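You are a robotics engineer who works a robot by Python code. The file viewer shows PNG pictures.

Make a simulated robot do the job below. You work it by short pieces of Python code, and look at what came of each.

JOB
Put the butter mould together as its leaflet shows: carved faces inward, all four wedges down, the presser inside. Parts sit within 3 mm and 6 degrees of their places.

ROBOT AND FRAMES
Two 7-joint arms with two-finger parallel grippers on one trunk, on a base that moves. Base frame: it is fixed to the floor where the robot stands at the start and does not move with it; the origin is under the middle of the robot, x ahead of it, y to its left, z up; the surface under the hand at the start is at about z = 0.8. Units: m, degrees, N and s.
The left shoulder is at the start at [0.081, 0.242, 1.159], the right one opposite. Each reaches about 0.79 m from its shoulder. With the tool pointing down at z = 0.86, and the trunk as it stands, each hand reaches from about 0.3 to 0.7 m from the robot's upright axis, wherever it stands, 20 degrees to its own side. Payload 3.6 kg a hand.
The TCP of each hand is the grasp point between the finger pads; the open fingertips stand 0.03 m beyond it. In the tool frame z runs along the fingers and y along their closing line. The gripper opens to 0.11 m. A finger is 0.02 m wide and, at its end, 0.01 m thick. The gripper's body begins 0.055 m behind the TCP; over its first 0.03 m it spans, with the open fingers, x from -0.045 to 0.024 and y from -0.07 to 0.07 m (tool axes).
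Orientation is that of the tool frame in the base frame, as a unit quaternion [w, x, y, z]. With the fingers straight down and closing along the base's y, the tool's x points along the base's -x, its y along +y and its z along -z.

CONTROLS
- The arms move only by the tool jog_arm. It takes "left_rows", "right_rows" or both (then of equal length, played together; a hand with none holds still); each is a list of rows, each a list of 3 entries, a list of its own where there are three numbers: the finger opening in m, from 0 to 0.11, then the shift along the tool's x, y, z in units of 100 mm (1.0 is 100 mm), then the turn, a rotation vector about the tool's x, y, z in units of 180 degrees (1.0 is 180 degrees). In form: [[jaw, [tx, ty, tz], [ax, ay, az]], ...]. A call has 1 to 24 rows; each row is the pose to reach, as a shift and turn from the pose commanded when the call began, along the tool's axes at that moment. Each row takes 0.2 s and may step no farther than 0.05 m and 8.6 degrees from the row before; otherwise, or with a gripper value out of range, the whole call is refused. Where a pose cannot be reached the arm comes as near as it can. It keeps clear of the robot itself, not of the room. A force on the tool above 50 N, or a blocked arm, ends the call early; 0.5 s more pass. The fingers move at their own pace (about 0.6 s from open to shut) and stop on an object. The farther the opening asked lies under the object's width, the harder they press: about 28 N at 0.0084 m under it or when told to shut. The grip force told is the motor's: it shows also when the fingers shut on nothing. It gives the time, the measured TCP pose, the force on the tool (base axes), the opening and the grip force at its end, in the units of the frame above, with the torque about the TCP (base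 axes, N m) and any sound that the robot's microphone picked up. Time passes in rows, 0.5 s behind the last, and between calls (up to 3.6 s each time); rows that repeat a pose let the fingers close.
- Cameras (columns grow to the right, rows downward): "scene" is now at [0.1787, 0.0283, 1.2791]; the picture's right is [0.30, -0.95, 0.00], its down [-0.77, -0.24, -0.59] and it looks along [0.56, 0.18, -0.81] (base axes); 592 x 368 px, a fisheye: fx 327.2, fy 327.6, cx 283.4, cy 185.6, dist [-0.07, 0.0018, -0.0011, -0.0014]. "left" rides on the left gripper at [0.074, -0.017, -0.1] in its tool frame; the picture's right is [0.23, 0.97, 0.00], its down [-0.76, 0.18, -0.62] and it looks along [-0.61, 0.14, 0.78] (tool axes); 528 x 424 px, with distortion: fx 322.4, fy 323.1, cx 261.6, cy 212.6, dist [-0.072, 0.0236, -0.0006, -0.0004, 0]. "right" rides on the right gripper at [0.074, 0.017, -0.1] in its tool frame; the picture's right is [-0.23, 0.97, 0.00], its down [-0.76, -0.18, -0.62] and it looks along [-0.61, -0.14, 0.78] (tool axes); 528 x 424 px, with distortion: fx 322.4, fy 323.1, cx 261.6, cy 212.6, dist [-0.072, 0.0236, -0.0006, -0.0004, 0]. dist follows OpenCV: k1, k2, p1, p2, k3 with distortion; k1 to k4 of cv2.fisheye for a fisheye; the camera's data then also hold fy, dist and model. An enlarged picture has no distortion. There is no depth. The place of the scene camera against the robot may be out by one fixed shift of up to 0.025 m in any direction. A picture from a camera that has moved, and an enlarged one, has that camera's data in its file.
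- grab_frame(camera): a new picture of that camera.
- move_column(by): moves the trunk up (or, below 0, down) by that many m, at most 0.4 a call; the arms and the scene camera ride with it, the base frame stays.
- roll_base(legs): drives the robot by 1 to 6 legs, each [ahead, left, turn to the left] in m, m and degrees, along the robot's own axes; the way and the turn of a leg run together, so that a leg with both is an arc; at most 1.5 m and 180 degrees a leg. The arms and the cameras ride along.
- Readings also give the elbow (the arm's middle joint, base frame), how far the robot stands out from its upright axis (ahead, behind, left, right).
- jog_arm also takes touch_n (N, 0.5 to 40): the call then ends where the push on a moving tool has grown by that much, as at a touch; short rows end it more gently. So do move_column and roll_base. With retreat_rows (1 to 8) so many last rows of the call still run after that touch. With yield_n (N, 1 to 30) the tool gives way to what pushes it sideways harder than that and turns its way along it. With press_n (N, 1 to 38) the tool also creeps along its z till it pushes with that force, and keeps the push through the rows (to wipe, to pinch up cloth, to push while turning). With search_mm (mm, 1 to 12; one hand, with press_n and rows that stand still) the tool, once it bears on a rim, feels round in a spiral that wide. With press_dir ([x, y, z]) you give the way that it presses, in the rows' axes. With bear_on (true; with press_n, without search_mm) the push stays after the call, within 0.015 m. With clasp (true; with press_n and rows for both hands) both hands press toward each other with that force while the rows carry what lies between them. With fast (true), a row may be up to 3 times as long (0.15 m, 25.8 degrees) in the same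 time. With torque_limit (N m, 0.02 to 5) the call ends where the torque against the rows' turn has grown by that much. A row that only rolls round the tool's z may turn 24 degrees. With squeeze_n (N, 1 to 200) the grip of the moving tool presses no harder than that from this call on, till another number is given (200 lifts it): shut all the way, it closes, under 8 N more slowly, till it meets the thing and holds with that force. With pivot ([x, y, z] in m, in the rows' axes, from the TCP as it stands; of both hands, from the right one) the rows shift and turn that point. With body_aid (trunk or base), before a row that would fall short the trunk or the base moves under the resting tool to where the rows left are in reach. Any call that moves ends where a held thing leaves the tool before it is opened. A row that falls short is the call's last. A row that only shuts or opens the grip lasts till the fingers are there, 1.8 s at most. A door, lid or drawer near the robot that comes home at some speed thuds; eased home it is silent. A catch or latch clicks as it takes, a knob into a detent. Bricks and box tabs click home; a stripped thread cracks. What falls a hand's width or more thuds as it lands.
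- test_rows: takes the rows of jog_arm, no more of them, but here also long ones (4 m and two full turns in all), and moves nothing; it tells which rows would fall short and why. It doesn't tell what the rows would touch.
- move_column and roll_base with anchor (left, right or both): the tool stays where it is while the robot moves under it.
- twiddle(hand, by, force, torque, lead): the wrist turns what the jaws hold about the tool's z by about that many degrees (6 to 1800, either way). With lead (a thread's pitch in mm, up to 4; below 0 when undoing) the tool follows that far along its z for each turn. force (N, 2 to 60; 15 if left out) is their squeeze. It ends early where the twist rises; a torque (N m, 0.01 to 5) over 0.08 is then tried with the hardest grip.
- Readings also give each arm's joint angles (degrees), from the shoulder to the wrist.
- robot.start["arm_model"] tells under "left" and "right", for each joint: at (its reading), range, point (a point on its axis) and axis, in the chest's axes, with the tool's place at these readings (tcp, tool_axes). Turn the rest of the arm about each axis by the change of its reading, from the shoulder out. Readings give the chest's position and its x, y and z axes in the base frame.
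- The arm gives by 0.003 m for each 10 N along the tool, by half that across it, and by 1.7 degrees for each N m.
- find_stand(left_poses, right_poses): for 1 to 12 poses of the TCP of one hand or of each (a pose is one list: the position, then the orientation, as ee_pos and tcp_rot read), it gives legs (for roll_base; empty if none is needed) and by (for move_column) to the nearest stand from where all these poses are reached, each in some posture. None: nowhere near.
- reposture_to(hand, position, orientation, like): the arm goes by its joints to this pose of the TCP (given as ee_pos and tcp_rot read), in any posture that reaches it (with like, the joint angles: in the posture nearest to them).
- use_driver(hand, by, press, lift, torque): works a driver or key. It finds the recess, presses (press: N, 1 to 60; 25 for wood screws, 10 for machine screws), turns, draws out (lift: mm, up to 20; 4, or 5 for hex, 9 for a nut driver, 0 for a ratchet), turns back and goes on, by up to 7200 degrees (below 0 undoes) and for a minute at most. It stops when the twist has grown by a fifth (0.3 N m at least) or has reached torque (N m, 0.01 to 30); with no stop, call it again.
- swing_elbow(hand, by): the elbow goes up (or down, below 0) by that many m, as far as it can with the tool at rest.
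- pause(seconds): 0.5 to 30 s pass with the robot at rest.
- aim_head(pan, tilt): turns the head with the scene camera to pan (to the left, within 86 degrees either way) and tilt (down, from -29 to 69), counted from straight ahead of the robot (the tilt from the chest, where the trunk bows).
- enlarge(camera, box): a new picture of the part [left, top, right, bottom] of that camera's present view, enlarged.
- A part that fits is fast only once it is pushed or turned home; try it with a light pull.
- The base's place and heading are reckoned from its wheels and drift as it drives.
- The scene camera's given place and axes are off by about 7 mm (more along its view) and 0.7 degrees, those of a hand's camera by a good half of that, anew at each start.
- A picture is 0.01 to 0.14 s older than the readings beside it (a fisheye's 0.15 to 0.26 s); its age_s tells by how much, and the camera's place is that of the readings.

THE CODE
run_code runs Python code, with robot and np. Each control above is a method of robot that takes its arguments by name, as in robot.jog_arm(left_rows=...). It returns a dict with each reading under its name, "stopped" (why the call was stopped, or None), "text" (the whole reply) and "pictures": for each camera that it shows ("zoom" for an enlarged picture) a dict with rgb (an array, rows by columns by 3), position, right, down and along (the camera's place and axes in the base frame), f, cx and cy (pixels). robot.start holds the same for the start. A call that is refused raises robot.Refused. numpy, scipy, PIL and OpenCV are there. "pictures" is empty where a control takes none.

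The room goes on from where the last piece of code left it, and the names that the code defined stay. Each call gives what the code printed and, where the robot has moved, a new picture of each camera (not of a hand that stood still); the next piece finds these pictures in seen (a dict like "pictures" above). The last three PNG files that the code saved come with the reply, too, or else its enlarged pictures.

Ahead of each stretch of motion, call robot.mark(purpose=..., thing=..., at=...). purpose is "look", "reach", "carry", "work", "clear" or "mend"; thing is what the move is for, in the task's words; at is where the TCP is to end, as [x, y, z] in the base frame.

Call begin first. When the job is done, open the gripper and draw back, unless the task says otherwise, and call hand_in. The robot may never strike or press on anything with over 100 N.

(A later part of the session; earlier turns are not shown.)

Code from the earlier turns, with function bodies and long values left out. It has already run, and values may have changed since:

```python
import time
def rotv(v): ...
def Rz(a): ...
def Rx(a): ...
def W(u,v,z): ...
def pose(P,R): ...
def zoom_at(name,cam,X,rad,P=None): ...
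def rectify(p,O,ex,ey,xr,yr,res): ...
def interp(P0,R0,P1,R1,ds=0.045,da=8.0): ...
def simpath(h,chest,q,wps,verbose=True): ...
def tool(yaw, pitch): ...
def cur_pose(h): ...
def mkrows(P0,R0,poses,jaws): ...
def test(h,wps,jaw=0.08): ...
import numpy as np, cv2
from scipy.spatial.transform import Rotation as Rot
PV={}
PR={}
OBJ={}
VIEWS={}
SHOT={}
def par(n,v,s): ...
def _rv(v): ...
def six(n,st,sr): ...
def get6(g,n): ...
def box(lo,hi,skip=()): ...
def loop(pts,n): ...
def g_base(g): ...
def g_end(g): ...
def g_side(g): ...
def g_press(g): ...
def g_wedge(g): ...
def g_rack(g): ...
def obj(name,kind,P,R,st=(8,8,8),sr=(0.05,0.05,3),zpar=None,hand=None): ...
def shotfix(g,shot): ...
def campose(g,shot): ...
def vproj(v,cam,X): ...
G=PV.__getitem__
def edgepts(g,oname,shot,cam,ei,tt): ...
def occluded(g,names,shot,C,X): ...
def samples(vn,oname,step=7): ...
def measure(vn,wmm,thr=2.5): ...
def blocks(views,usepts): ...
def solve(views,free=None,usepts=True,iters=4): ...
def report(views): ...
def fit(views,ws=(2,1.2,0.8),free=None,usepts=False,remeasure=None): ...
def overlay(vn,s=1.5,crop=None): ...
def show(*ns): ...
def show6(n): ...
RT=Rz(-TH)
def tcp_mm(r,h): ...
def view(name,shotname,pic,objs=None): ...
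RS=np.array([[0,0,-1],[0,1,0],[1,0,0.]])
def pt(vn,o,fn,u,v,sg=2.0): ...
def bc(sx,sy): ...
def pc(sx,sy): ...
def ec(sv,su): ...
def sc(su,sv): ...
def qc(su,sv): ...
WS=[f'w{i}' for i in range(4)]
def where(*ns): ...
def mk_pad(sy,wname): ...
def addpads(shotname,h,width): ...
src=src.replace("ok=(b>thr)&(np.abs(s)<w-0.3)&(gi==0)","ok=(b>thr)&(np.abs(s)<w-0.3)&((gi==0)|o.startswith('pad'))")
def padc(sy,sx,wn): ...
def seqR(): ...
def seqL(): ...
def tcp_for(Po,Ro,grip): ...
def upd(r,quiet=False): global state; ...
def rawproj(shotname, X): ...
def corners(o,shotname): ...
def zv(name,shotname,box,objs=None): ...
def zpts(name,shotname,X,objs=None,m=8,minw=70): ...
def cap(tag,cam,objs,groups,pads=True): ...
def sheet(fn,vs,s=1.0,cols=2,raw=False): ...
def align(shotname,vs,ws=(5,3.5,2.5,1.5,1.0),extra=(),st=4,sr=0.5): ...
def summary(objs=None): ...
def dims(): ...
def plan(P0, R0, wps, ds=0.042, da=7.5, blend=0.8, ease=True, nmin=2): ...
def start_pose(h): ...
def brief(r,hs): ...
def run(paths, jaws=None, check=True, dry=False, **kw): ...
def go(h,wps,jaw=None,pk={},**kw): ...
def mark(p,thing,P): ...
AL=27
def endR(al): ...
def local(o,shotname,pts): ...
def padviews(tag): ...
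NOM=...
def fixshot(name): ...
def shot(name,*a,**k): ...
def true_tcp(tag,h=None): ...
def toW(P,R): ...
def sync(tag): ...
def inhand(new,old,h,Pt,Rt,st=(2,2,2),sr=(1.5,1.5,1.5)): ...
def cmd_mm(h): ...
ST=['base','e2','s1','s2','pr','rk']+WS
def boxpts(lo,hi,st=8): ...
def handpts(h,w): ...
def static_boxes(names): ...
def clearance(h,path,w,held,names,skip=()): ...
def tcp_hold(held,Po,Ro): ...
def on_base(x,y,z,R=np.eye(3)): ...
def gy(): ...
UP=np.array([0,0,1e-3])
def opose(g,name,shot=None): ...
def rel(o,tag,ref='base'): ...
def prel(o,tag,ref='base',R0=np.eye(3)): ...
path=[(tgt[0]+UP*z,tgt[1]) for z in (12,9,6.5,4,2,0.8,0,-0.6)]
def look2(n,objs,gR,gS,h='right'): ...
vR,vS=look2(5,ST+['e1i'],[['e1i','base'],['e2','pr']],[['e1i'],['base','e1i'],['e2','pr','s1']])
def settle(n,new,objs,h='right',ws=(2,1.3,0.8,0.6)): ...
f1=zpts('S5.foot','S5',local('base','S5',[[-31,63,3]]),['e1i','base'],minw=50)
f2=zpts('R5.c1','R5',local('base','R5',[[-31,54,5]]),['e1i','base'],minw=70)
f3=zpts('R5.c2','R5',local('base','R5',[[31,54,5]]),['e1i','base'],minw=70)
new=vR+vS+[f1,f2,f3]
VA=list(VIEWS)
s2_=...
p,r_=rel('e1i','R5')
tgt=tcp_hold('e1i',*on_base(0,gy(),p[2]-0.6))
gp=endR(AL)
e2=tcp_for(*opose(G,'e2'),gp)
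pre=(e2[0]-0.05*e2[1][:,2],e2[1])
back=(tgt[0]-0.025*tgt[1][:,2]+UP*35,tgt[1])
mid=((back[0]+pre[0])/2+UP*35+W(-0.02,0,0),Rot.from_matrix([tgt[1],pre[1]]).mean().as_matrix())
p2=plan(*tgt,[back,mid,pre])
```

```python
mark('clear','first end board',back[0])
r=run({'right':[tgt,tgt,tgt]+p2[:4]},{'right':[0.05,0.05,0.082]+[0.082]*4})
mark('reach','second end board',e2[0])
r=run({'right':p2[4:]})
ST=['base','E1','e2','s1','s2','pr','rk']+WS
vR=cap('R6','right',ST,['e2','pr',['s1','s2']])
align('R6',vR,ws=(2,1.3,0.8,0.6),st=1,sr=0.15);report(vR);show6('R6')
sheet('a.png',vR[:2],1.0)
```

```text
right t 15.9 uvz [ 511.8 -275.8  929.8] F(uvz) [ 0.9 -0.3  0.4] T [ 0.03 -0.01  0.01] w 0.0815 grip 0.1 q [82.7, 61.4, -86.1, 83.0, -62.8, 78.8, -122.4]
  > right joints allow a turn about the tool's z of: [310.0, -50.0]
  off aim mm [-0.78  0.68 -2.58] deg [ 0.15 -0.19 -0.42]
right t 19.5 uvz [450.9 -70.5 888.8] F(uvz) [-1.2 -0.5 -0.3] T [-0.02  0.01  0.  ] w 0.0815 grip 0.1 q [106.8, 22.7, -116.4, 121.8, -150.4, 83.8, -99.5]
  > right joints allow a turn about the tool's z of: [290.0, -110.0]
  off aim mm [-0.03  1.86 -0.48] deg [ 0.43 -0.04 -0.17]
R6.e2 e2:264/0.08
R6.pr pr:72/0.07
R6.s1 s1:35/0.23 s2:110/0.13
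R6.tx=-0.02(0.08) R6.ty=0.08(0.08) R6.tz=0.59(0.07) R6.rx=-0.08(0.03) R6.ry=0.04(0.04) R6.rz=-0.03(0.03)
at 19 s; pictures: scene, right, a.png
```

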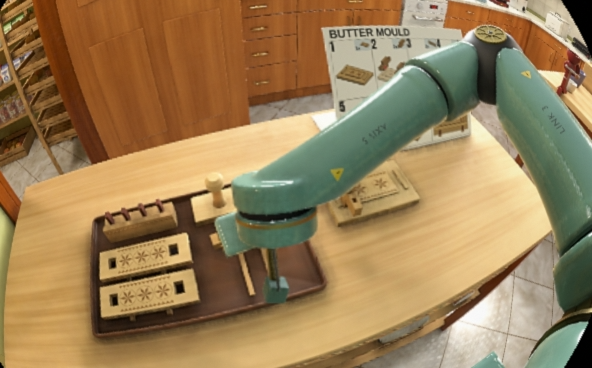

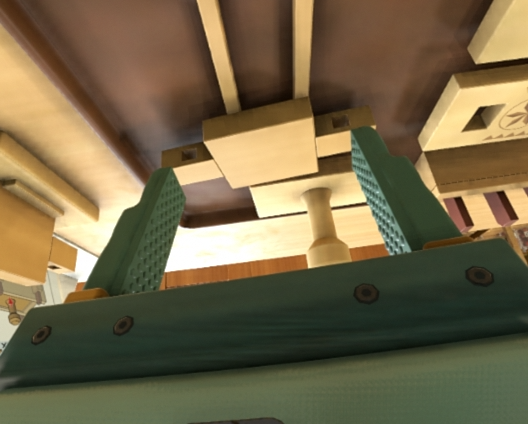

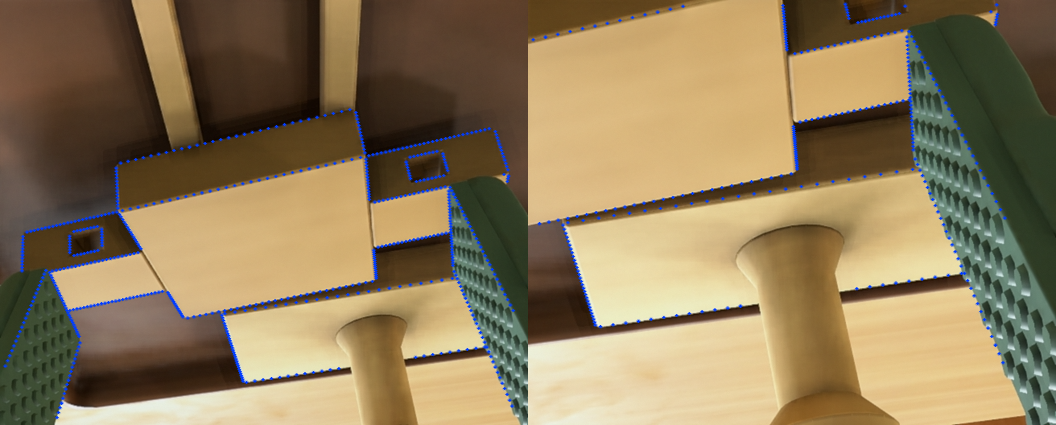

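```python
sync('R6')
e2=tcp_for(*opose(G,'e2'),gp);e2=(e2[0]+UP*1.2,e2[1])
path=plan(*start_pose('right'),[e2],ds=0.02)
n=len(path);jw=list(np.linspace(0.082,0.074,n))
r=run({'right':path+[e2]*2},{'right':jw+[0.074,0.05]})
assert 0.061<r['right_width']<0.064 and not r['stopped']
inhand('e2h','e2','right',*cmd_mm('right'))
ST=['base','E1','s1','s2','pr','rk']+WS
vR=cap('R7','right',ST+['e2h'],['e2h',['s1','s2']]);VIEWS[vR[0]]['objs']=['e2h','pr']
fit(vR,ws=(2,1.3,0.8,0.6),free=lambda k:k.split('.')[0] in ('e2h','R7'));report(vR);show6('e2h');sync('R7')
P0,R0=start_pose('right')
tgt=tcp_hold('e2h',*on_base(0,-gy(),PV['eH']/2))
mid=((P0+tgt[0])/2+UP*95+W(-0.03,0,0),Rot.from_matrix([R0,tgt[1]]).mean().as_matrix())
path=plan(P0,R0,[(P0+UP*55+W(-0.01,0,0),R0),mid,(tgt[0]+UP*70,tgt[1]),(tgt[0]+UP*12,tgt[1])]);clearance('right',path[1:],0.0625,'e2h',ST)
```

```text
sync [0.8  2.24 0.27] [ 0.33  0.01 -0.35]
right t 21.7 uvz [471.7 -71.  845.1] F(uvz) [0.5 0.3 1. ] T [-0.02 -0.04  0.02] w 0.0624 grip 28.2 q [101.4, 21.2, -118.9, 114.2, -153.0, 78.7, -100.3]
  > right joints allow a turn about the tool's z of: [290.0, -100.0]
  off aim mm [-1.8  -0.52 -0.83] deg [-0.22  0.14  0.14]
R7.e2h e2h:154/0.10 pr:42/0.09
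R7.s1 s2:103/0.17
e2h.tx=-0.83(0.09) e2h.ty=-0.19(0.09) e2h.tz=0.53(0.11) e2h.rx=-0.31(0.22) e2h.ry=-0.07(0.15) e2h.rz=0.18(0.14)
sync [-1.11  0.04 -0.1 ] [-0.16  0.14  0.15]
rows 20 clear: [('held/base', (6.7, 19)), ('held/E1', (11.3, 9)), ('held/table', (25.6, 19))]
at 22 s; pictures: scene, right, 138_zoom.png, 139_zoom.png
```

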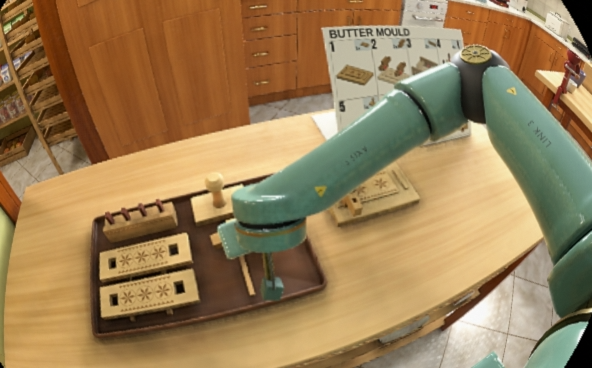

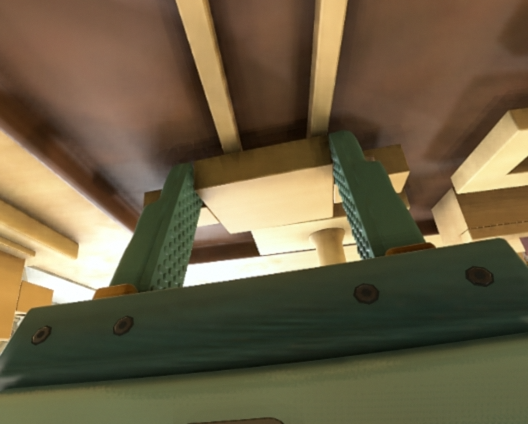

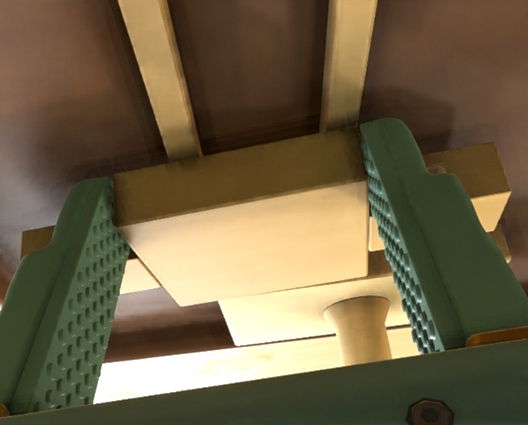

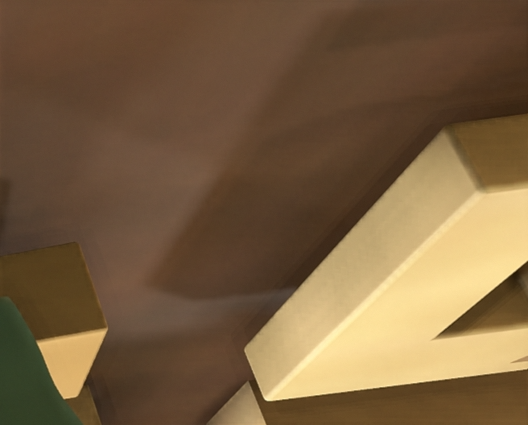

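```python
mid=((P0+tgt[0])/2+UP*118+W(-0.03,0,0),mid[1])
path=plan(P0,R0,[(P0+UP*60+W(-0.01,0,0),R0),mid,(tgt[0]+UP*80,tgt[1]),(tgt[0]+UP*12,tgt[1])]);clearance('right',path[1:],0.0625,'e2h',ST)
mark('carry','second end board',tgt[0])
r=run({'right':path})
inhand('e2g','e2h','right',np.zeros(3),np.eye(3),st=(1,0.3,1),sr=(0.5,1.5,0.5))
vR,vS=look2(8,ST+['e2g'],[['e2g','base'],['E1','base']],[['e2g','base'],['E1','base'],['base','E1','e2g'],['pr','s1','s2']])
settle(8,vR+vS,['e2g','E1'],ws=(2.5,2,1.3,0.8,0.6));report(vR+vS);show6('R8');show6('e2g');prel('e2g','R8');prel('E1','R8')
sheet('a.png',vR+vS[:2],1.0)
```

```text
rows 21 clear: [('held/base', (6.7, 20)), ('held/table', (25.6, 20)), ('held/E1', (27.8, 7))]
right t 26.5 uvz [ 522.8 -414.2  893.5] F(uvz) [0.2 0.3 0. ] T [ 0.04 -0.04 -0.01] w 0.0624 grip 27.6 q [81.7, 55.3, -98.0, 42.3, -55.0, 110.0, -152.1]
  > right joints allow a turn about the tool's z of: [330.0, -20.0]
  off aim mm [-0.74 -2.43 -0.15] deg [-0.27  0.03  0.03]
R8.e2g e2g:126/0.13 base:135/0.44
R8.E1 E1:120/0.33 base:131/0.44
S8.e2g e2g:170/0.11 base:197/0.26
S8.E1 E1:194/0.13 base:200/0.22
S8.base base:197/0.26 E1:194/0.14 e2g:170/0.11
S8.pr pr:57/0.21 s1:164/0.10 s2:149/0.08
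R8.tx=0.28(0.09) R8.ty=0.36(0.08) R8.tz=0.19(0.13) R8.rx=-0.53(0.05) R8.ry=0.18(0.05) R8.rz=-0.04(0.03)
e2g.tx=1.08(0.08) e2g.ty=0.06(0.06) e2g.tz=-1.36(0.09) e2g.rx=0.27(0.05) e2g.ry=0.50(0.09) e2g.rz=0.12(0.05)
e2g in base [ -0.73 -65.79  43.46] deg [-0.2   0.46  0.07]
E1 in base [ 0.95 63.13 29.81] deg [-0.    0.02 -0.36]
at 26 s; pictures: scene, right, a.png
```

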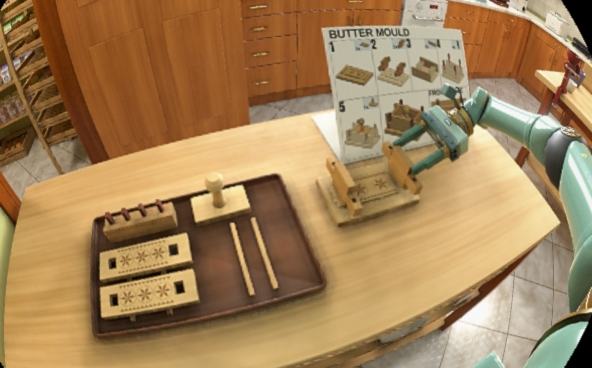

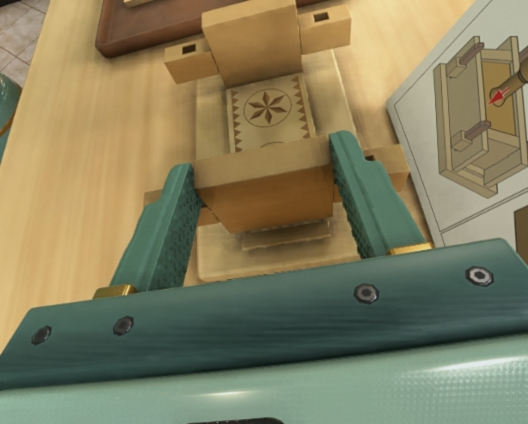

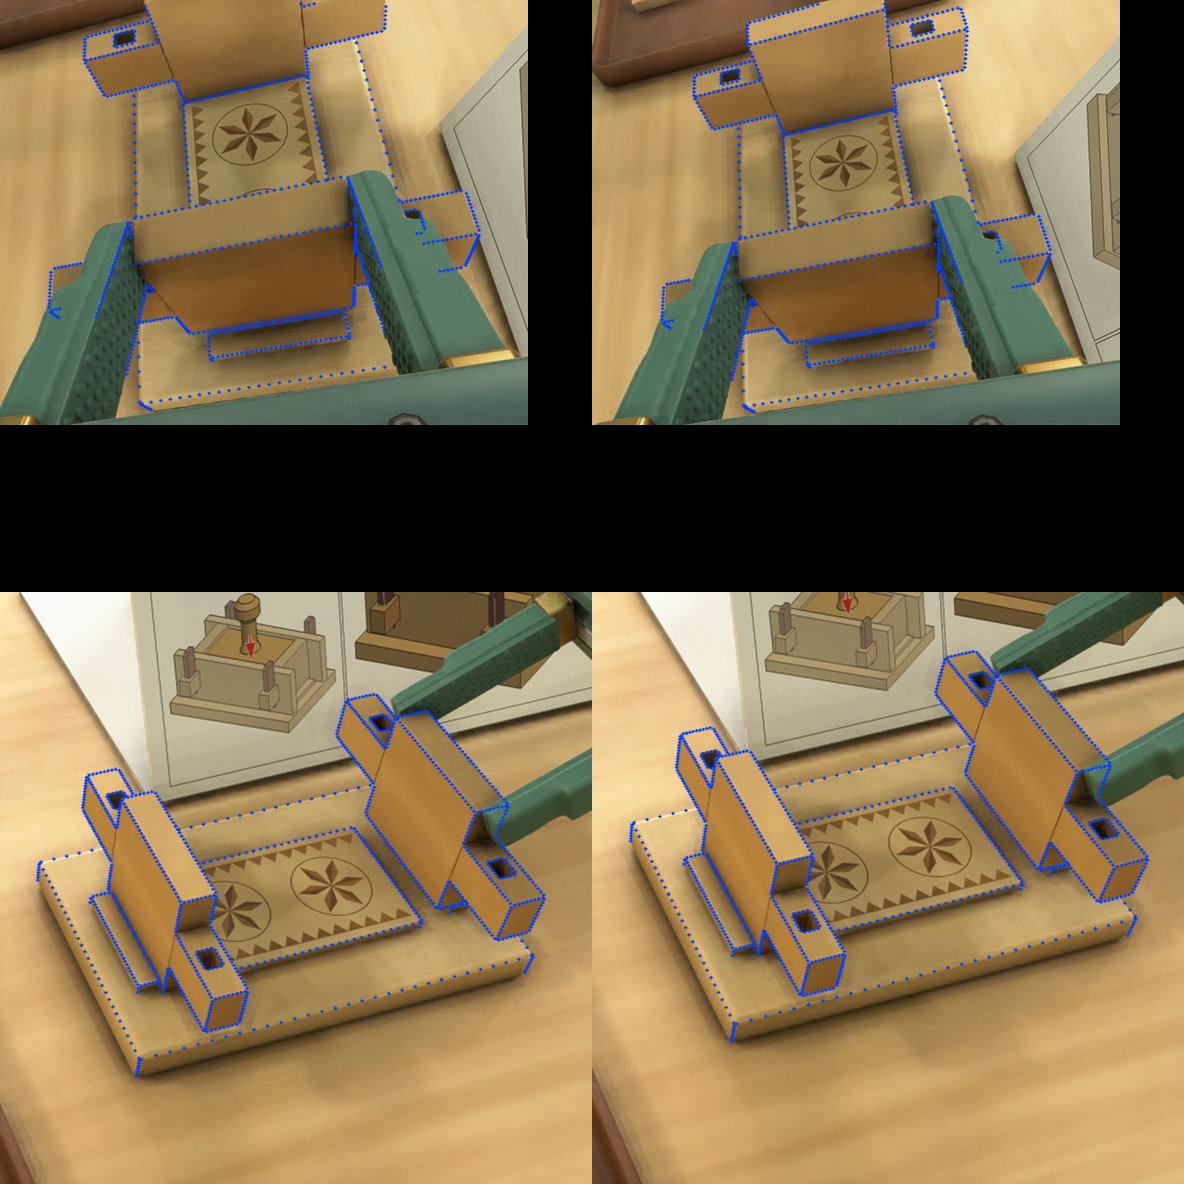

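```python
PR['E1.tz']=(0,1.5)
ex=[zpts('R8.a','R8',corners('E1','R8'),['E1','base']),zpts('R8.b','R8',local('base','R8',[[-35,-60,5],[35,-60,5],[-35,-95,0],[35,-95,0]]),['e2g','base']),
    zpts('S8.a','S8',corners('E1','S8'),['E1','base']),zpts('S8.b','S8',corners('e2g','S8'),['e2g','base'])]
new=vR+vS[2:]+ex
for v in vS[:2]: VIEWS.pop(v)
for v in new: measure(v,1.2)
VA=list(VIEWS);t=time.time();solve(VA,usepts=False,iters=4);fit(VA,ws=(1.0,0.6),remeasure=new);print(time.time()-t)
report(new);summary(['base','E1']);prel('e2g','R8');prel('E1','R8');prel('e1i','R5');show6('R8');show6('e2g');print(gy())
sheet('a.png',ex[:2],1.3);sheet('b.png',ex[2:],1.2)
```

```text
39.07756757736206
R8.e2g e2g:131/0.14 base:140/0.14
R8.E1 E1:120/0.16 base:136/0.18
S8.base base:206/0.20 E1:196/0.11 e2g:169/0.11
S8.pr pr:57/0.26 s1:163/0.10 s2:150/0.09
R8.a E1:239/0.11 base:87/0.05
R8.b e2g:73/0.05 base:97/0.25
S8.a E1:290/0.11 base:166/0.15
S8.b e2g:284/0.09 base:95/0.12
zT=801.14(1.58) zRail=11.88(1.57) bW=119.97(0.15) bL=189.77(0.20) bH=13.48(1.57) pW=62.86(0.08) pL=108.67(0.13) pH=5.42(0.08) rIn=71.75(0.07) rOut=82.03(0.08) rL=55.20(0.09)
eL=63.37(0.05) eT=15.70(0.04) eH=59.62(0.06) eTip=67.82(0.05) tH=22.01(0.03) hIn=43.41(0.04) hOut=53.25(0.05) hW=8.27(0.05)
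sL=183.60(0.14) sT=11.50(0.05) sH=59.77(0.08) mC=62.92(0.05) mW=17.46(0.04) mH=23.68(0.05) mWb=18.00(3.00) mHb=23.00(3.00)
qW=61.95(0.14) qL=107.83(0.10) qH=14.77(1.84) wW=16.07(0.07) wT=6.89(0.07) wC=4.28(0.06) wD=5.15(0.09) zW=871.25(0.25)
bev.base=0.57(0.13) bev.end=0.31(0.06) bev.side=0.48(0.10) bev.press=0.62(0.23) bev.wedge=0.69(0.11)
base [ 526.98 -324.1   814.62] rot [ 0.    0.   -1.04] sd [0.23 0.26 0.  ]
E1 [ 529.91 -260.69  845.68] rot [-0.    0.01 -0.33] sd [0.22 0.23 0.09]
padX=0.02(0.22) padY=0.74(0.11) padZ=30.12(0.41) padW=19.67(0.09)
{'scene': np.float64(1.0004), 'left': np.float64(1.0003), 'right': np.float64(1.0012)}
m.scene1.tx=-5.13(0.36) m.scene1.ty=-2.75(0.34) m.scene1.tz=-16.45(0.59) m.scene1.rx=0.08(0.03) m.scene1.ry=-0.25(0.04) m.scene1.rz=0.83(0.04)
m.left.tx=-2.23(0.19) m.left.ty=-0.53(0.26) m.left.tz=6.84(0.37) m.left.rx=-0.36(0.08) m.left.ry=-0.19(0.07) m.left.rz=0.03(0.04)
m.right.tx=-0.86(0.10) m.right.ty=-0.94(0.20) m.right.tz=-2.56(0.29) m.right.rx=-0.27(0.03) m.right.ry=0.26(0.03) m.right.rz=-0.20(0.03)
e2g in base [ -0.89 -65.74  44.  ] deg [-0.32  0.33  0.14]
E1 in base [ 0.34 63.48 31.06] deg [-0.01  0.01 -0.36]
e1i in base [ 1.3  63.42 31.3 ] deg [-0.05 -0.19  0.1 ]
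R8.tx=-0.00(0.25) R8.ty=-0.23(0.27) R8.tz=0.93(0.23) R8.rx=-0.39(0.05) R8.ry=-0.04(0.04) R8.rz=0.06(0.04)
e2g.tx=0.76(0.17) e2g.ty=0.20(0.06) e2g.tz=-0.90(0.24) e2g.rx=0.32(0.05) e2g.ry=0.22(0.08) e2g.rz=0.19(0.06)
63.04370799084627
at 26 s; pictures: a.png, b.png
```

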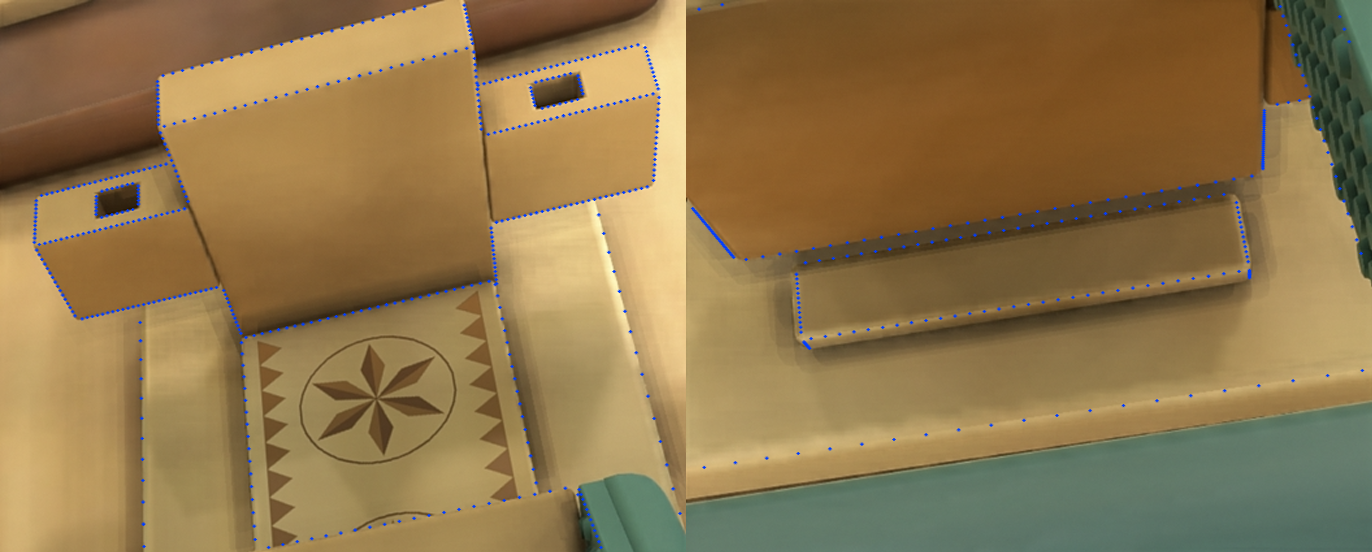

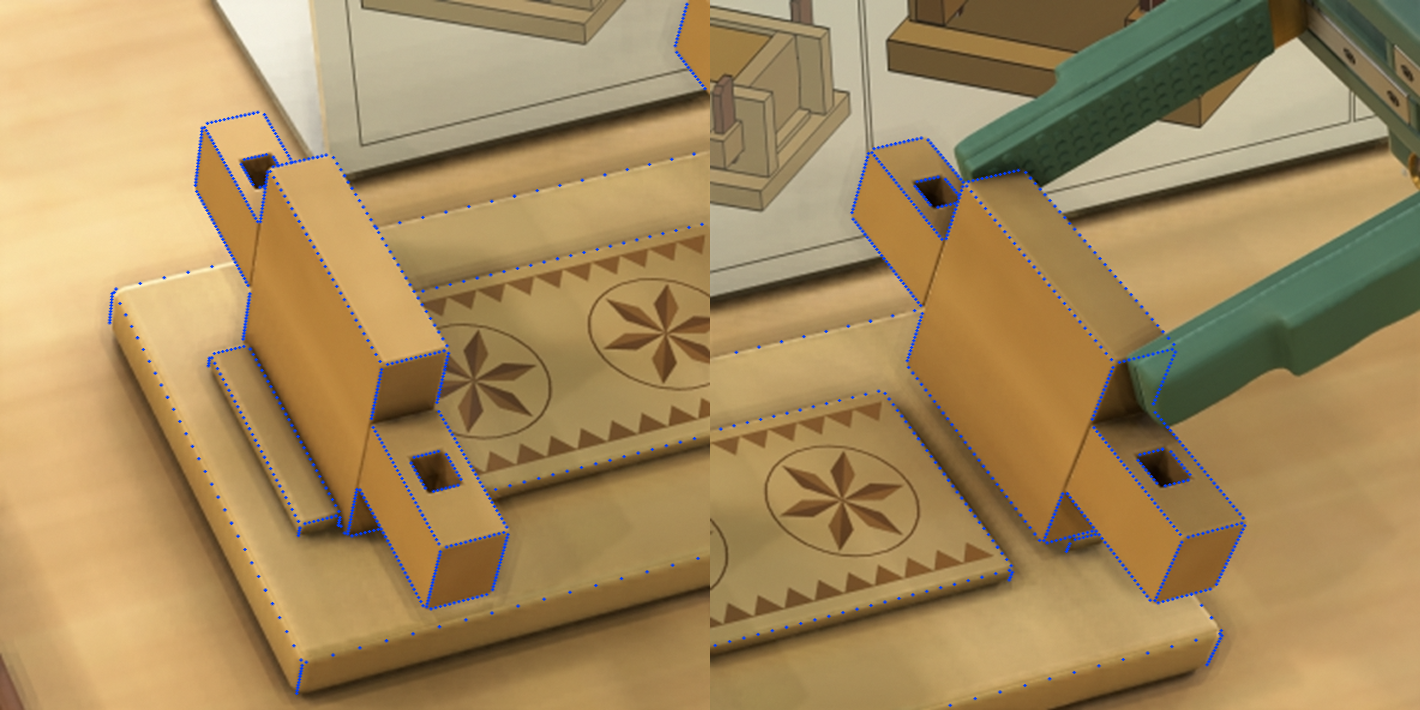

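```python
for s in SHOT:
    if SHOT[s]['cam']!='scene':
        for k in 'xyz': PR[s+'.r'+k]=(0,0.15)
_fixshot=fixshot
def fixshot(name):
    _fixshot(name)
    if SHOT[name]['cam']!='scene':
        for k in 'xyz': PR[name+'.r'+k]=(0,0.15)
sync('R8')
ZE=31.1
tgt=tcp_hold('e2g',*on_base(0.2,-62.9,ZE))
path=[(tgt[0]+UP*z,tgt[1]) for z in (10,7.5,6,4,2,0.8,0.1)]
r=run({'right':path},touch_n=3.0)
inhand('e2i','e2g','right',np.zeros(3),np.eye(3),st=(0.3,0.1,0.3),sr=(0.2,0.7,0.2))
vR,vS=look2(9,ST+['e2i'],[['e2i','base'],['E1','base']],[['base','E1','e2i'],['pr','s1','s2']])
ex=[zpts('R9.b','R9',local('base','R9',[[-35,-60,5],[35,-60,5],[-35,-95,0],[35,-95,0]]),['e2i','base']),zpts('S9.b','S9',corners('e2i','S9'),['e2i','base'])]
settle(9,vR+vS+ex,['e2i']);report(vR+vS+ex);show6('R9');show6('e2i');prel('e2i','R9')
sheet('a.png',ex,1.1)
```

```text
sync [-1.05 -2.27  1.1 ] [-0.54  0.04 -0.02]
right t 28.5 uvz [ 525.2 -411.   883.4] F(uvz) [ 0.3 -1.   0.1] T [-0.06 -0.02 -0.03] w 0.0624 grip 27.9 q [80.1, 53.3, -97.8, 39.1, -54.8, 111.0, -154.1]
STOPPED stopped in row 7 (right hand): the force on the tool changed by as much as was asked; the commanded pose now lies on the row's line, as far along as the tool got
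  > right joints allow a turn about the tool's z of: [340.0, -20.0]
  > stopped in row 7 (right hand): the force on the tool changed by as much as was asked; the commanded pose now lies on the row's line, as far along as the tool got
  off aim mm [1.73 0.37 1.58] deg [0.38 0.19 0.13]
R9.e2i e2i:103/0.12 base:142/0.20
R9.E1 E1:104/0.11 base:136/0.22
S9.base base:198/0.20 E1:196/0.11 e2i:147/0.16
S9.pr pr:59/0.24 s1:163/0.10 s2:149/0.08
R9.b e2i:50/0.06 base:96/0.19
S9.b e2i:247/0.13 base:98/0.11
R9.tx=-0.09(0.07) R9.ty=-0.39(0.06) R9.tz=-0.35(0.12) R9.rx=-0.14(0.05) R9.ry=-0.04(0.05) R9.rz=-0.08(0.02)
e2i.tx=-0.60(0.06) e2i.ty=0.01(0.04) e2i.tz=0.84(0.07) e2i.rx=-0.02(0.04) e2i.ry=-0.38(0.09) e2i.rz=-0.01(0.05)
e2i in base [  1.29 -62.36  31.36] deg [-0.13  0.19  0.04]
at 28 s; pictures: scene, right, a.png
```

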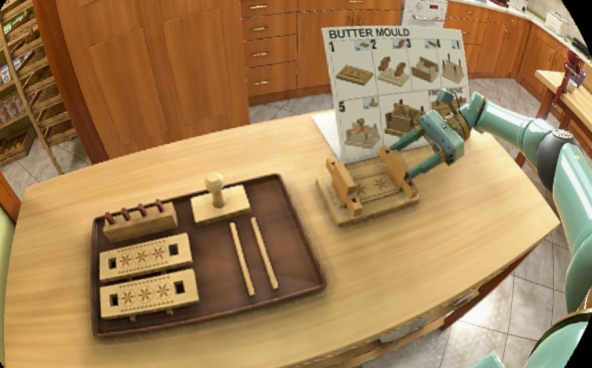

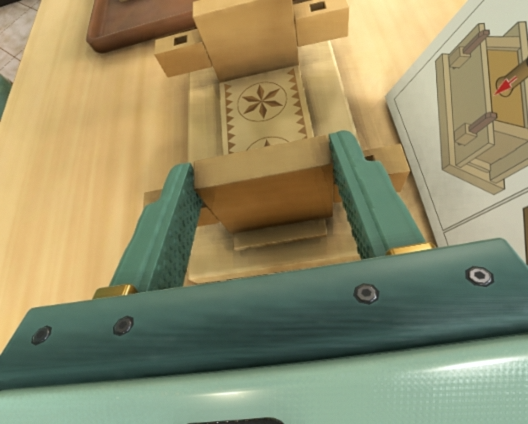

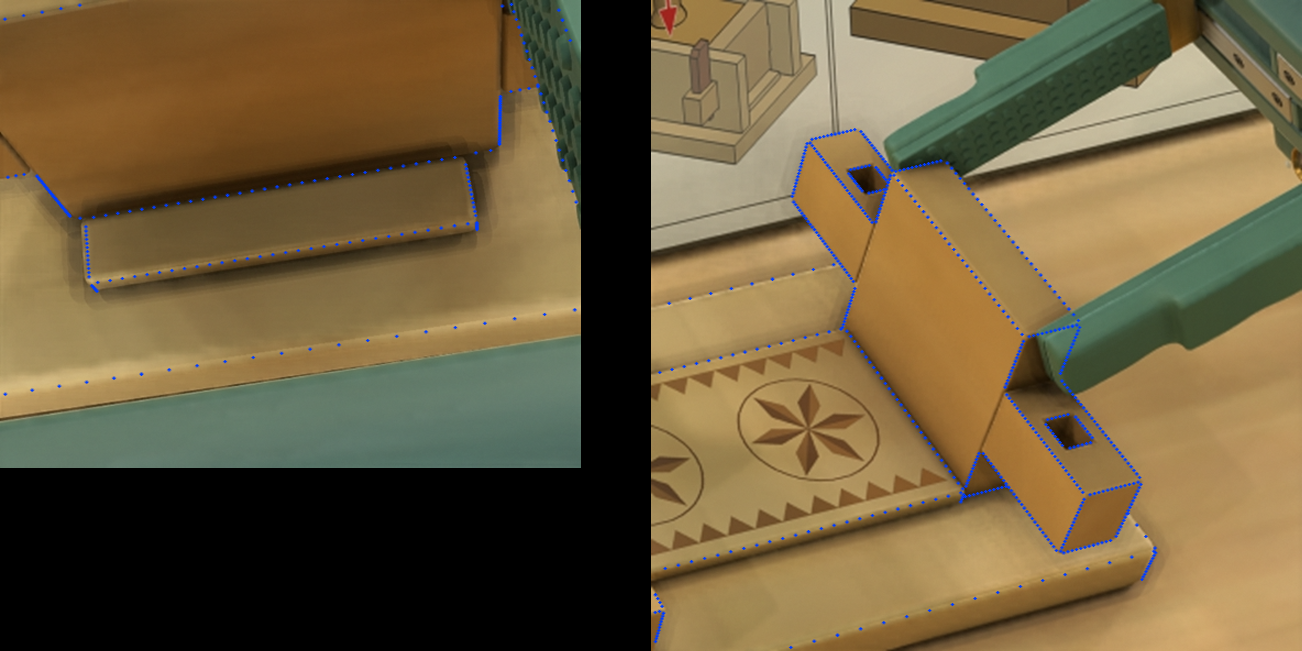

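```python
sync('R9')
p,r_=rel('e2i','R9')
tgt=tcp_hold('e2i',*on_base(0.3,p[1]-0.1,p[2]-0.3))
obj('E2','end',*on_base(0.3,-62.5,0),st=(2,1,0),sr=(0.02,0.02,1));OBJ['E2']['P'][2]=0
par('zE',845.7,1.5)
for n in ('E1','E2'): OBJ[n]['zpar']=lambda g:g('zE')
PV['E1.tz']=0;PR['E1.tz']=(0,0)
ST=['base','E1','E2','s1','s2','pr','rk']+WS
# grips of a side board, in the board's frame (x = carved face, y = length, z = width)
OFF=36.0
RL_s=RS.T@RT@tool(-90,0)
gL=(np.array([-6+1.3+PV['padZ'],OFF,0]),RL_s)
Rho=Rz(135)@Rx(180)      # board at the hand-over: carved face toward the left hand
print('left tool at hand-over z,x',(Rho@RL_s)[:,2],(Rho@RL_s)[:,0],' alt',(Rz(135)@RL_s)[:,2],(Rz(135)@RL_s)[:,0])
Pho=np.array([450,-30,1005.])
s1g=tcp_for(*opose(G,'s1'),gL);preL=(s1g[0]+UP*55,s1g[1])
hoL=tcp_for(Pho,Rho,gL)
hoR=(W(*((Pho+[0,0,29.9-24+PV['padZ']])/1000)),tool(-135,0));waitR=(hoR[0]+UP*60,hoR[1])
back=(tgt[0]-0.025*tgt[1][:,2]+UP*40,tgt[1])
pR=plan(*tgt,[back,(back[0]+UP*70+W(-0.02,0.05,0),Rot.from_matrix([tgt[1],waitR[1]]).mean(weights=[3,1]).as_matrix()),waitR])
pL=plan(*start_pose('left'),[(preL[0]+UP*50,preL[1]),preL])
clearance('right',pR,0.082,None,ST);clearance('left',pL,0.11,None,ST)
def test2(L,R):
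    print(robot.test_rows(left_rows=mkrows(*start_pose('left'),L,[0.066]*len(L)),right_rows=mkrows(*start_pose('right'),R,[0.04]*len(R)))['text'])
far=(W(0.606,-0.324,0.882),tool(-91,0));near=(W(0.448,-0.324,0.882),tool(-271,0))
bk=(hoL[0]-0.05*hoL[1][:,2],hoL[1])
test2([preL,preL,s1g,(s1g[0]+UP*70,s1g[1]),hoL,hoL,bk,bk,bk,hoL,hoL,bk,bk,bk],[back,waitR,waitR,waitR,waitR,hoR,hoR,far,waitR,waitR,hoR,hoR,(W(0.44,-0.2,1.0),tool(-200,0)),near])
```

```text
sync [-0.5  -0.52 -0.61] [-0.12  0.01 -0.07]
left tool at hand-over z,x [ 0.7071 -0.7071  0.    ] [0.7071 0.7071 0.    ]  alt [ 0.7071 -0.7071  0.    ] [-0.7071 -0.7071 -0.    ]
rows 14 clear: [('fing/E2', (10.7, 0))]
rows 15 clear: []
every row is in reach
at 28 s; pictures: scene
```

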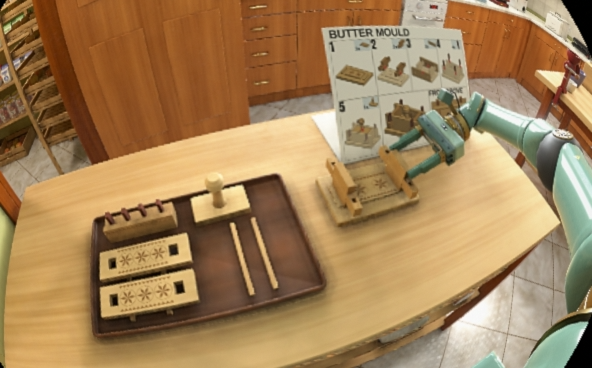

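```python
L0_=start_pose('left')
mark('clear','second end board',waitR[0])
nR=len(pR)
r=run({'right':[tgt,tgt,tgt]+pR,'left':[L0_]*3+pL},{'right':[0.05,0.05,0.082]+[0.082]*4+list(np.linspace(0.082,0.04,nR-4)),'left':[0.11]*3+list(np.linspace(0.11,0.067,len(pL)-3))+[0.067]*3})
vL=cap('L10','left',ST,['s1','s2',WS+['rk'],['pr']]);vP=padviews('L10')
vS=cap('S10','scene',ST,[['E1','base'],['E2','base'],['pr','s1','s2']])
settle(10,vL+vS+vP,['E2'],h='left',ws=(2.5,2,1.3,0.8,0.6));report(vL+vS+vP);show6('L10');prel('E1','S10');prel('E2','S10')
sheet('a.png',vL[:2]+vS[:2],1.0)
```

```text
right t 32.8 uvz [ 449.4  -30.4 1101.4] F(uvz) [-0.8 -0.9  0.4] T [-0.03  0.01  0.  ] w 0.0402 grip 0.0 q [128.1, 15.8, -99.7, 95.8, -96.3, 103.7, -1.4]
left t 32.8 uvz [433.3 171.5 901.5] F(uvz) [0.2 0.2 0.5] T [-0.03  0.01  0.02] w 0.0666 grip 0.1 q [65.2, 40.7, -60.8, 117.6, 118.4, -133.7, 26.0]
  > left joints allow a turn about the tool's z of: [210.0, -160.0]
  > right joints allow a turn about the tool's z of: [200.0, -170.0]
  off aim mm [-0.56 -0.42  0.38] deg [ 0.14 -0.56 -0.08]
  off aim mm [-0.94 -1.46  2.31] deg [0.09 0.07 0.21]
L10.s1 s1:153/0.05
L10.s2 s2:181/0.11
L10.w0 w1:31/0.12 w2:40/0.10 w3:8/0.17 rk:52/0.09
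L10.pr 
S10.E1 E1:195/0.10 base:204/0.21
S10.E2 E2:167/0.14 base:200/0.23
S10.pr pr:59/0.24 s1:141/0.11 s2:112/0.09
L10.p0 pad-1.L10left:79/0.09
L10.p1 pad1.L10left:81/0.10
L10.tx=0.04(0.08) L10.ty=0.41(0.09) L10.tz=-0.67(0.14) L10.rx=-0.10(0.05) L10.ry=0.03(0.05) L10.rz=-0.03(0.02)
E1 in base [ 0.34 63.48 31.08] deg [-0.01  0.01 -0.36]
E2 in base [  1.36 -62.45  31.08] deg [-0.    0.01 -0.12]
at 33 s; pictures: scene, right, left, a.png
```

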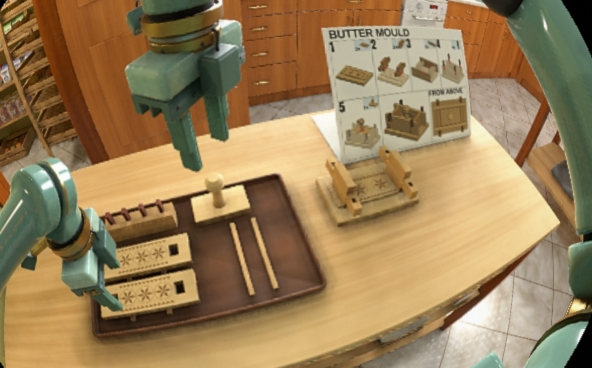

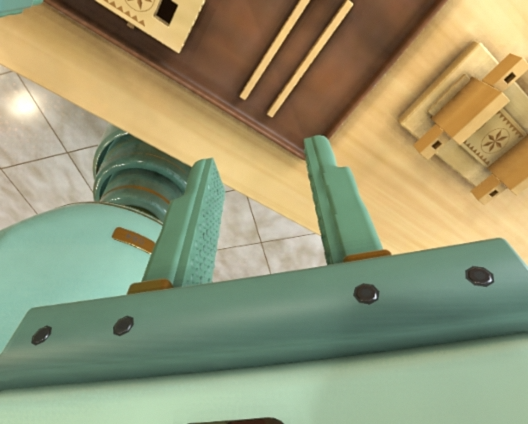

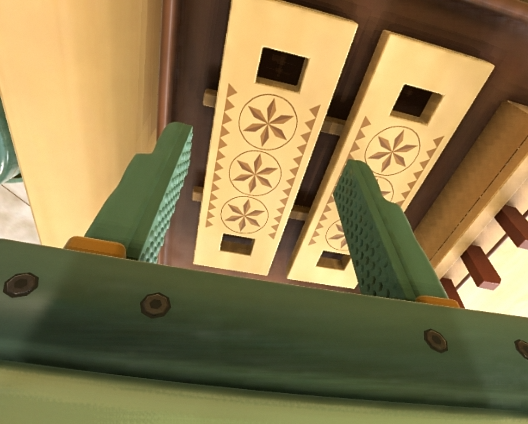

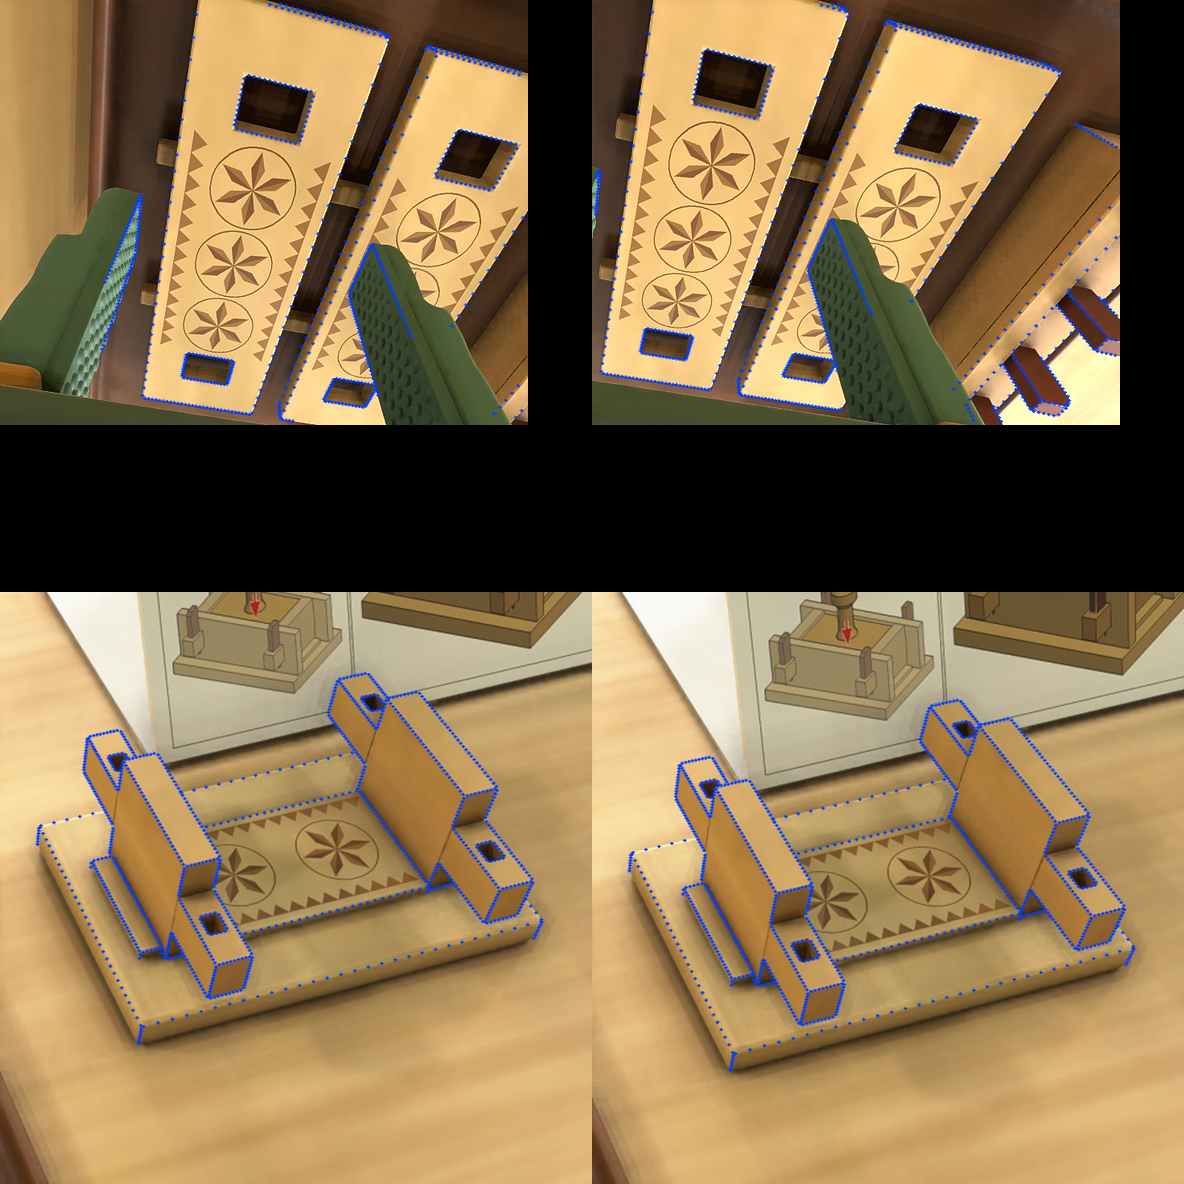

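```python
vR=cap('R10','right',ST,[['E1','base'],['E2','base'],['s1']])
align('R10',vR,ws=(2.5,1.5,1.0),st=1,sr=0.2)
VA=[v for v in VIEWS if 'meas' in VIEWS[v]];solve(VA,usepts=False,iters=3)
fit(VA,ws=(0.6,),remeasure=vR+vL+vS+vP)
report(vR+vL);prel('E1','S10');prel('E2','S10');show('zE','sT','sH','mW','mH','mC');show6('m.left');where('s1','s2')
sync('L10');sync('R10')
OFF=49.0
gL=(np.array([-6-1.0+PV['padZ'],OFF,0]),RL_s)
s1g=tcp_for(*opose(G,'s1'),gL)
path=plan(*start_pose('left'),[(s1g[0]+UP*25,s1g[1]),s1g],ds=0.018,blend=0.4)
clearance('left',path,0.067,None,ST)
mark('reach','first side board',s1g[0])
r=run({'left':path},touch_n=8)
if not r['stopped']: r=run({'left':[s1g]},{'left':[0.047]},check=False)
```

```text
R10.E1 E1:133/0.12 base:129/0.18
R10.E2 E2:48/0.24 base:123/0.20
R10.s1 s1:112/0.10
L10.s1 s1:153/0.03
L10.s2 s2:180/0.10
L10.w0 w1:31/0.11 w2:40/0.08 w3:8/0.15 rk:52/0.10
L10.pr 
E1 in base [ 0.41 63.46 31.12] deg [-0.    0.02 -0.4 ]
E2 in base [  1.22 -62.46  31.12] deg [-0.    0.01 -0.17]
zE=845.95(0.20) sT=11.51(0.05) sH=59.78(0.07) mW=17.47(0.04) mH=23.68(0.04) mC=62.91(0.04)
m.left.tx=-2.24(0.19) m.left.ty=-0.54(0.25) m.left.tz=6.52(0.31) m.left.rx=-0.39(0.08) m.left.ry=-0.17(0.07) m.left.rz=0.03(0.04)
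s1 [433.11 136.88 819.16] rot [ 0.    0.   -1.54] sd [0.23 0.21 0.  ]
s2 [509.   134.76 819.16] rot [ 0.    0.   -1.51] sd [0.23 0.21 0.  ]
sync [-1.04 -1.08  0.96] [0.02 0.13 0.05]
sync [-1.47  0.16  0.08] [ 0.12 -0.6  -0.12]
rows 5 clear: [('fing/s2', (2.5, 4)), ('fing/s1', (3.6, 3)), ('fing/tray', (4.7, 4)), ('fing/table', (11.0, 4))]
left t 35.7 uvz [435.3 187.1 840.8] F(uvz) [-1.   0.1  0. ] T [-0.02  0.01 -0.01] w 0.0666 grip 0.1 q [53.0, 40.3, -55.6, 114.5, 104.6, -129.0, 15.2]
  > left joints allow a turn about the tool's z of: [200.0, -160.0]
  off aim mm [ 0.83  1.28 -1.11] deg [-0.21 -0.29  0.04]
left t 36.7 uvz [436.3 186.2 840.1] F(uvz) [-0.1 -1.4 -0.4] T [0.   0.   0.01] w 0.0592 grip 28.2 q [52.8, 40.4, -55.6, 114.5, 104.5, -128.9, 15.1]
  > left joints allow a turn about the tool's z of: [200.0, -160.0]
  off aim mm [ 1.89  0.32 -1.81] deg [-0.28 -0.2   0.04]
at 37 s; pictures: scene, left, 184_zoom.png, 185_zoom.png, 186_zoom.png
```

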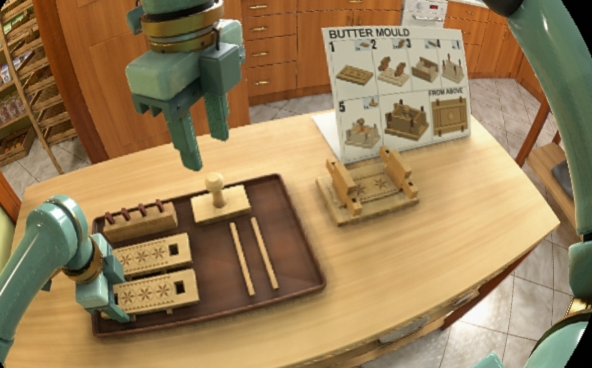

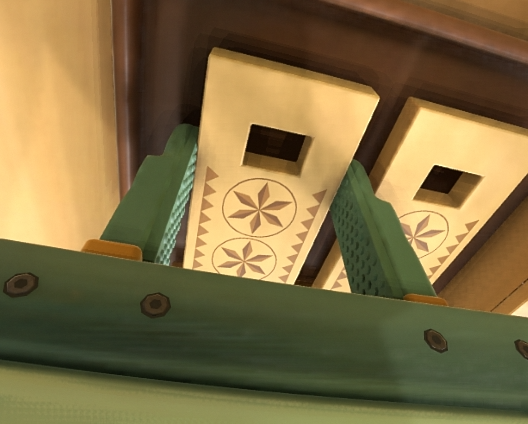

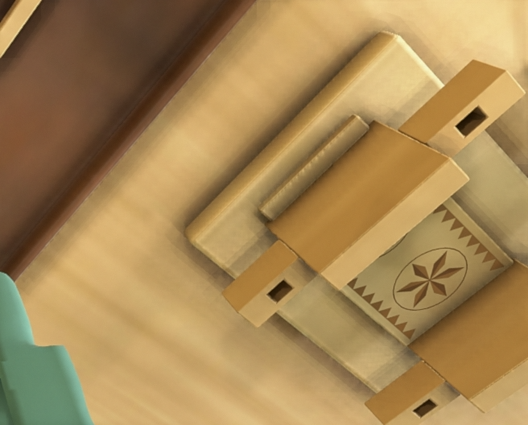

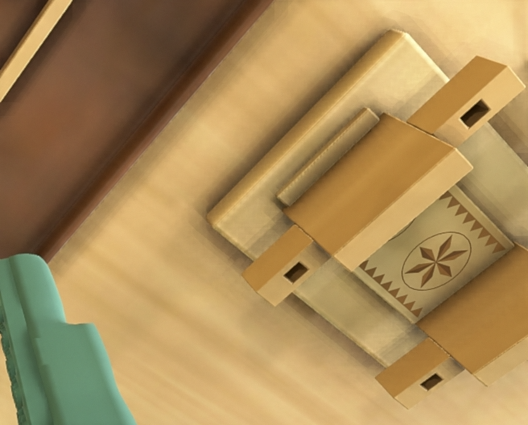

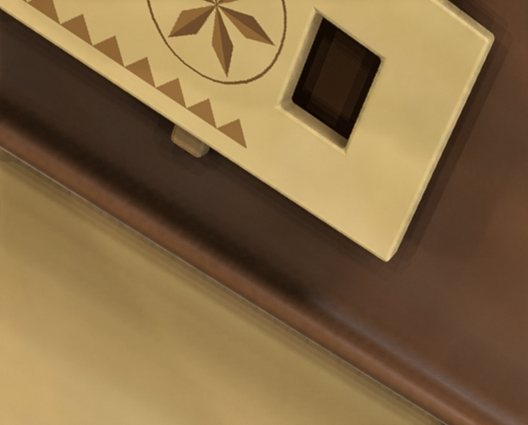

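```python
inhand('s1h','s1','left',*cmd_mm('left'))
ST=['base','E1','E2','s2','pr','rk']+WS
vL=cap('L11','left',ST+['s1h'],['s1h','s2'])
fit(vL,ws=(2.5,1.5,0.8,0.6),free=lambda k:k.split('.')[0] in ('s1h','L11'));report(vL);show6('s1h');sync('L11')
OTHER=[]
_sb=static_boxes
def static_boxes(names): return _sb(names)+OTHER
def handboxes(h,pose_,w):
    P,R=RT@pose_[0]*1000,RT@pose_[1];w=w*500;pm,Rm=NOM[h];A=np.array
    B=[(h+'F',P,R,A([-10,w,-55.]),A([10,w+19,0.])),(h+'F',P,R,A([-10,-w-19,-55.]),A([10,-w,0.])),(h+'F',P,R,A([-10,w,0.]),A([10,w+10,30.])),(h+'F',P,R,A([-10,-w-10,0.]),A([10,-w,30.])),
       (h+'B',P,R,A([-45,-70,-85.]),A([24,70,-55.])),(h+'B',P,R,A([-50,-70,-125.]),A([35,70,-85.])),(h+'B',P,R,A([-52,-52,-230.]),A([52,52,-125.])),(h+'C',P+R@pm,R@Rm,A([-20,-20,-75.]),A([20,20,5.]))]
    return B
OTHER[:]=handboxes('right',start_pose('right'),0.04)
P0,R0=start_pose('left')
hoL=tcp_hold('s1h',Pho,Rho)
rv=Rot.from_matrix(hoL[1]@R0.T).as_rotvec()
mid=(P0*0.55+hoL[0]*0.45+UP*55,rotv(rv*0.55)@R0)
path=plan(P0,R0,[(P0+UP*65,R0),mid,(hoL[0]-0.03*hoL[1][:,2]-UP*8,rotv(rv*0.93)@R0),hoL])
clearance('left',path[1:],0.06,'s1h',ST)
```

```text
L11.s1h s1h:111/0.05
L11.s2 s2:115/0.09
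s1h.tx=-0.66(0.06) s1h.ty=-0.47(0.10) s1h.tz=-1.34(0.35) s1h.rx=0.12(0.49) s1h.ry=-0.25(0.28) s1h.rz=0.40(0.09)
sync [ 0.65  0.32 -1.16] [-0.11 -0.18  0.1 ]
rows 16 clear: [('fing/rightF', (34.8, 15))]
at 37 s; pictures: 192_zoom.png, 193_zoom.png
```

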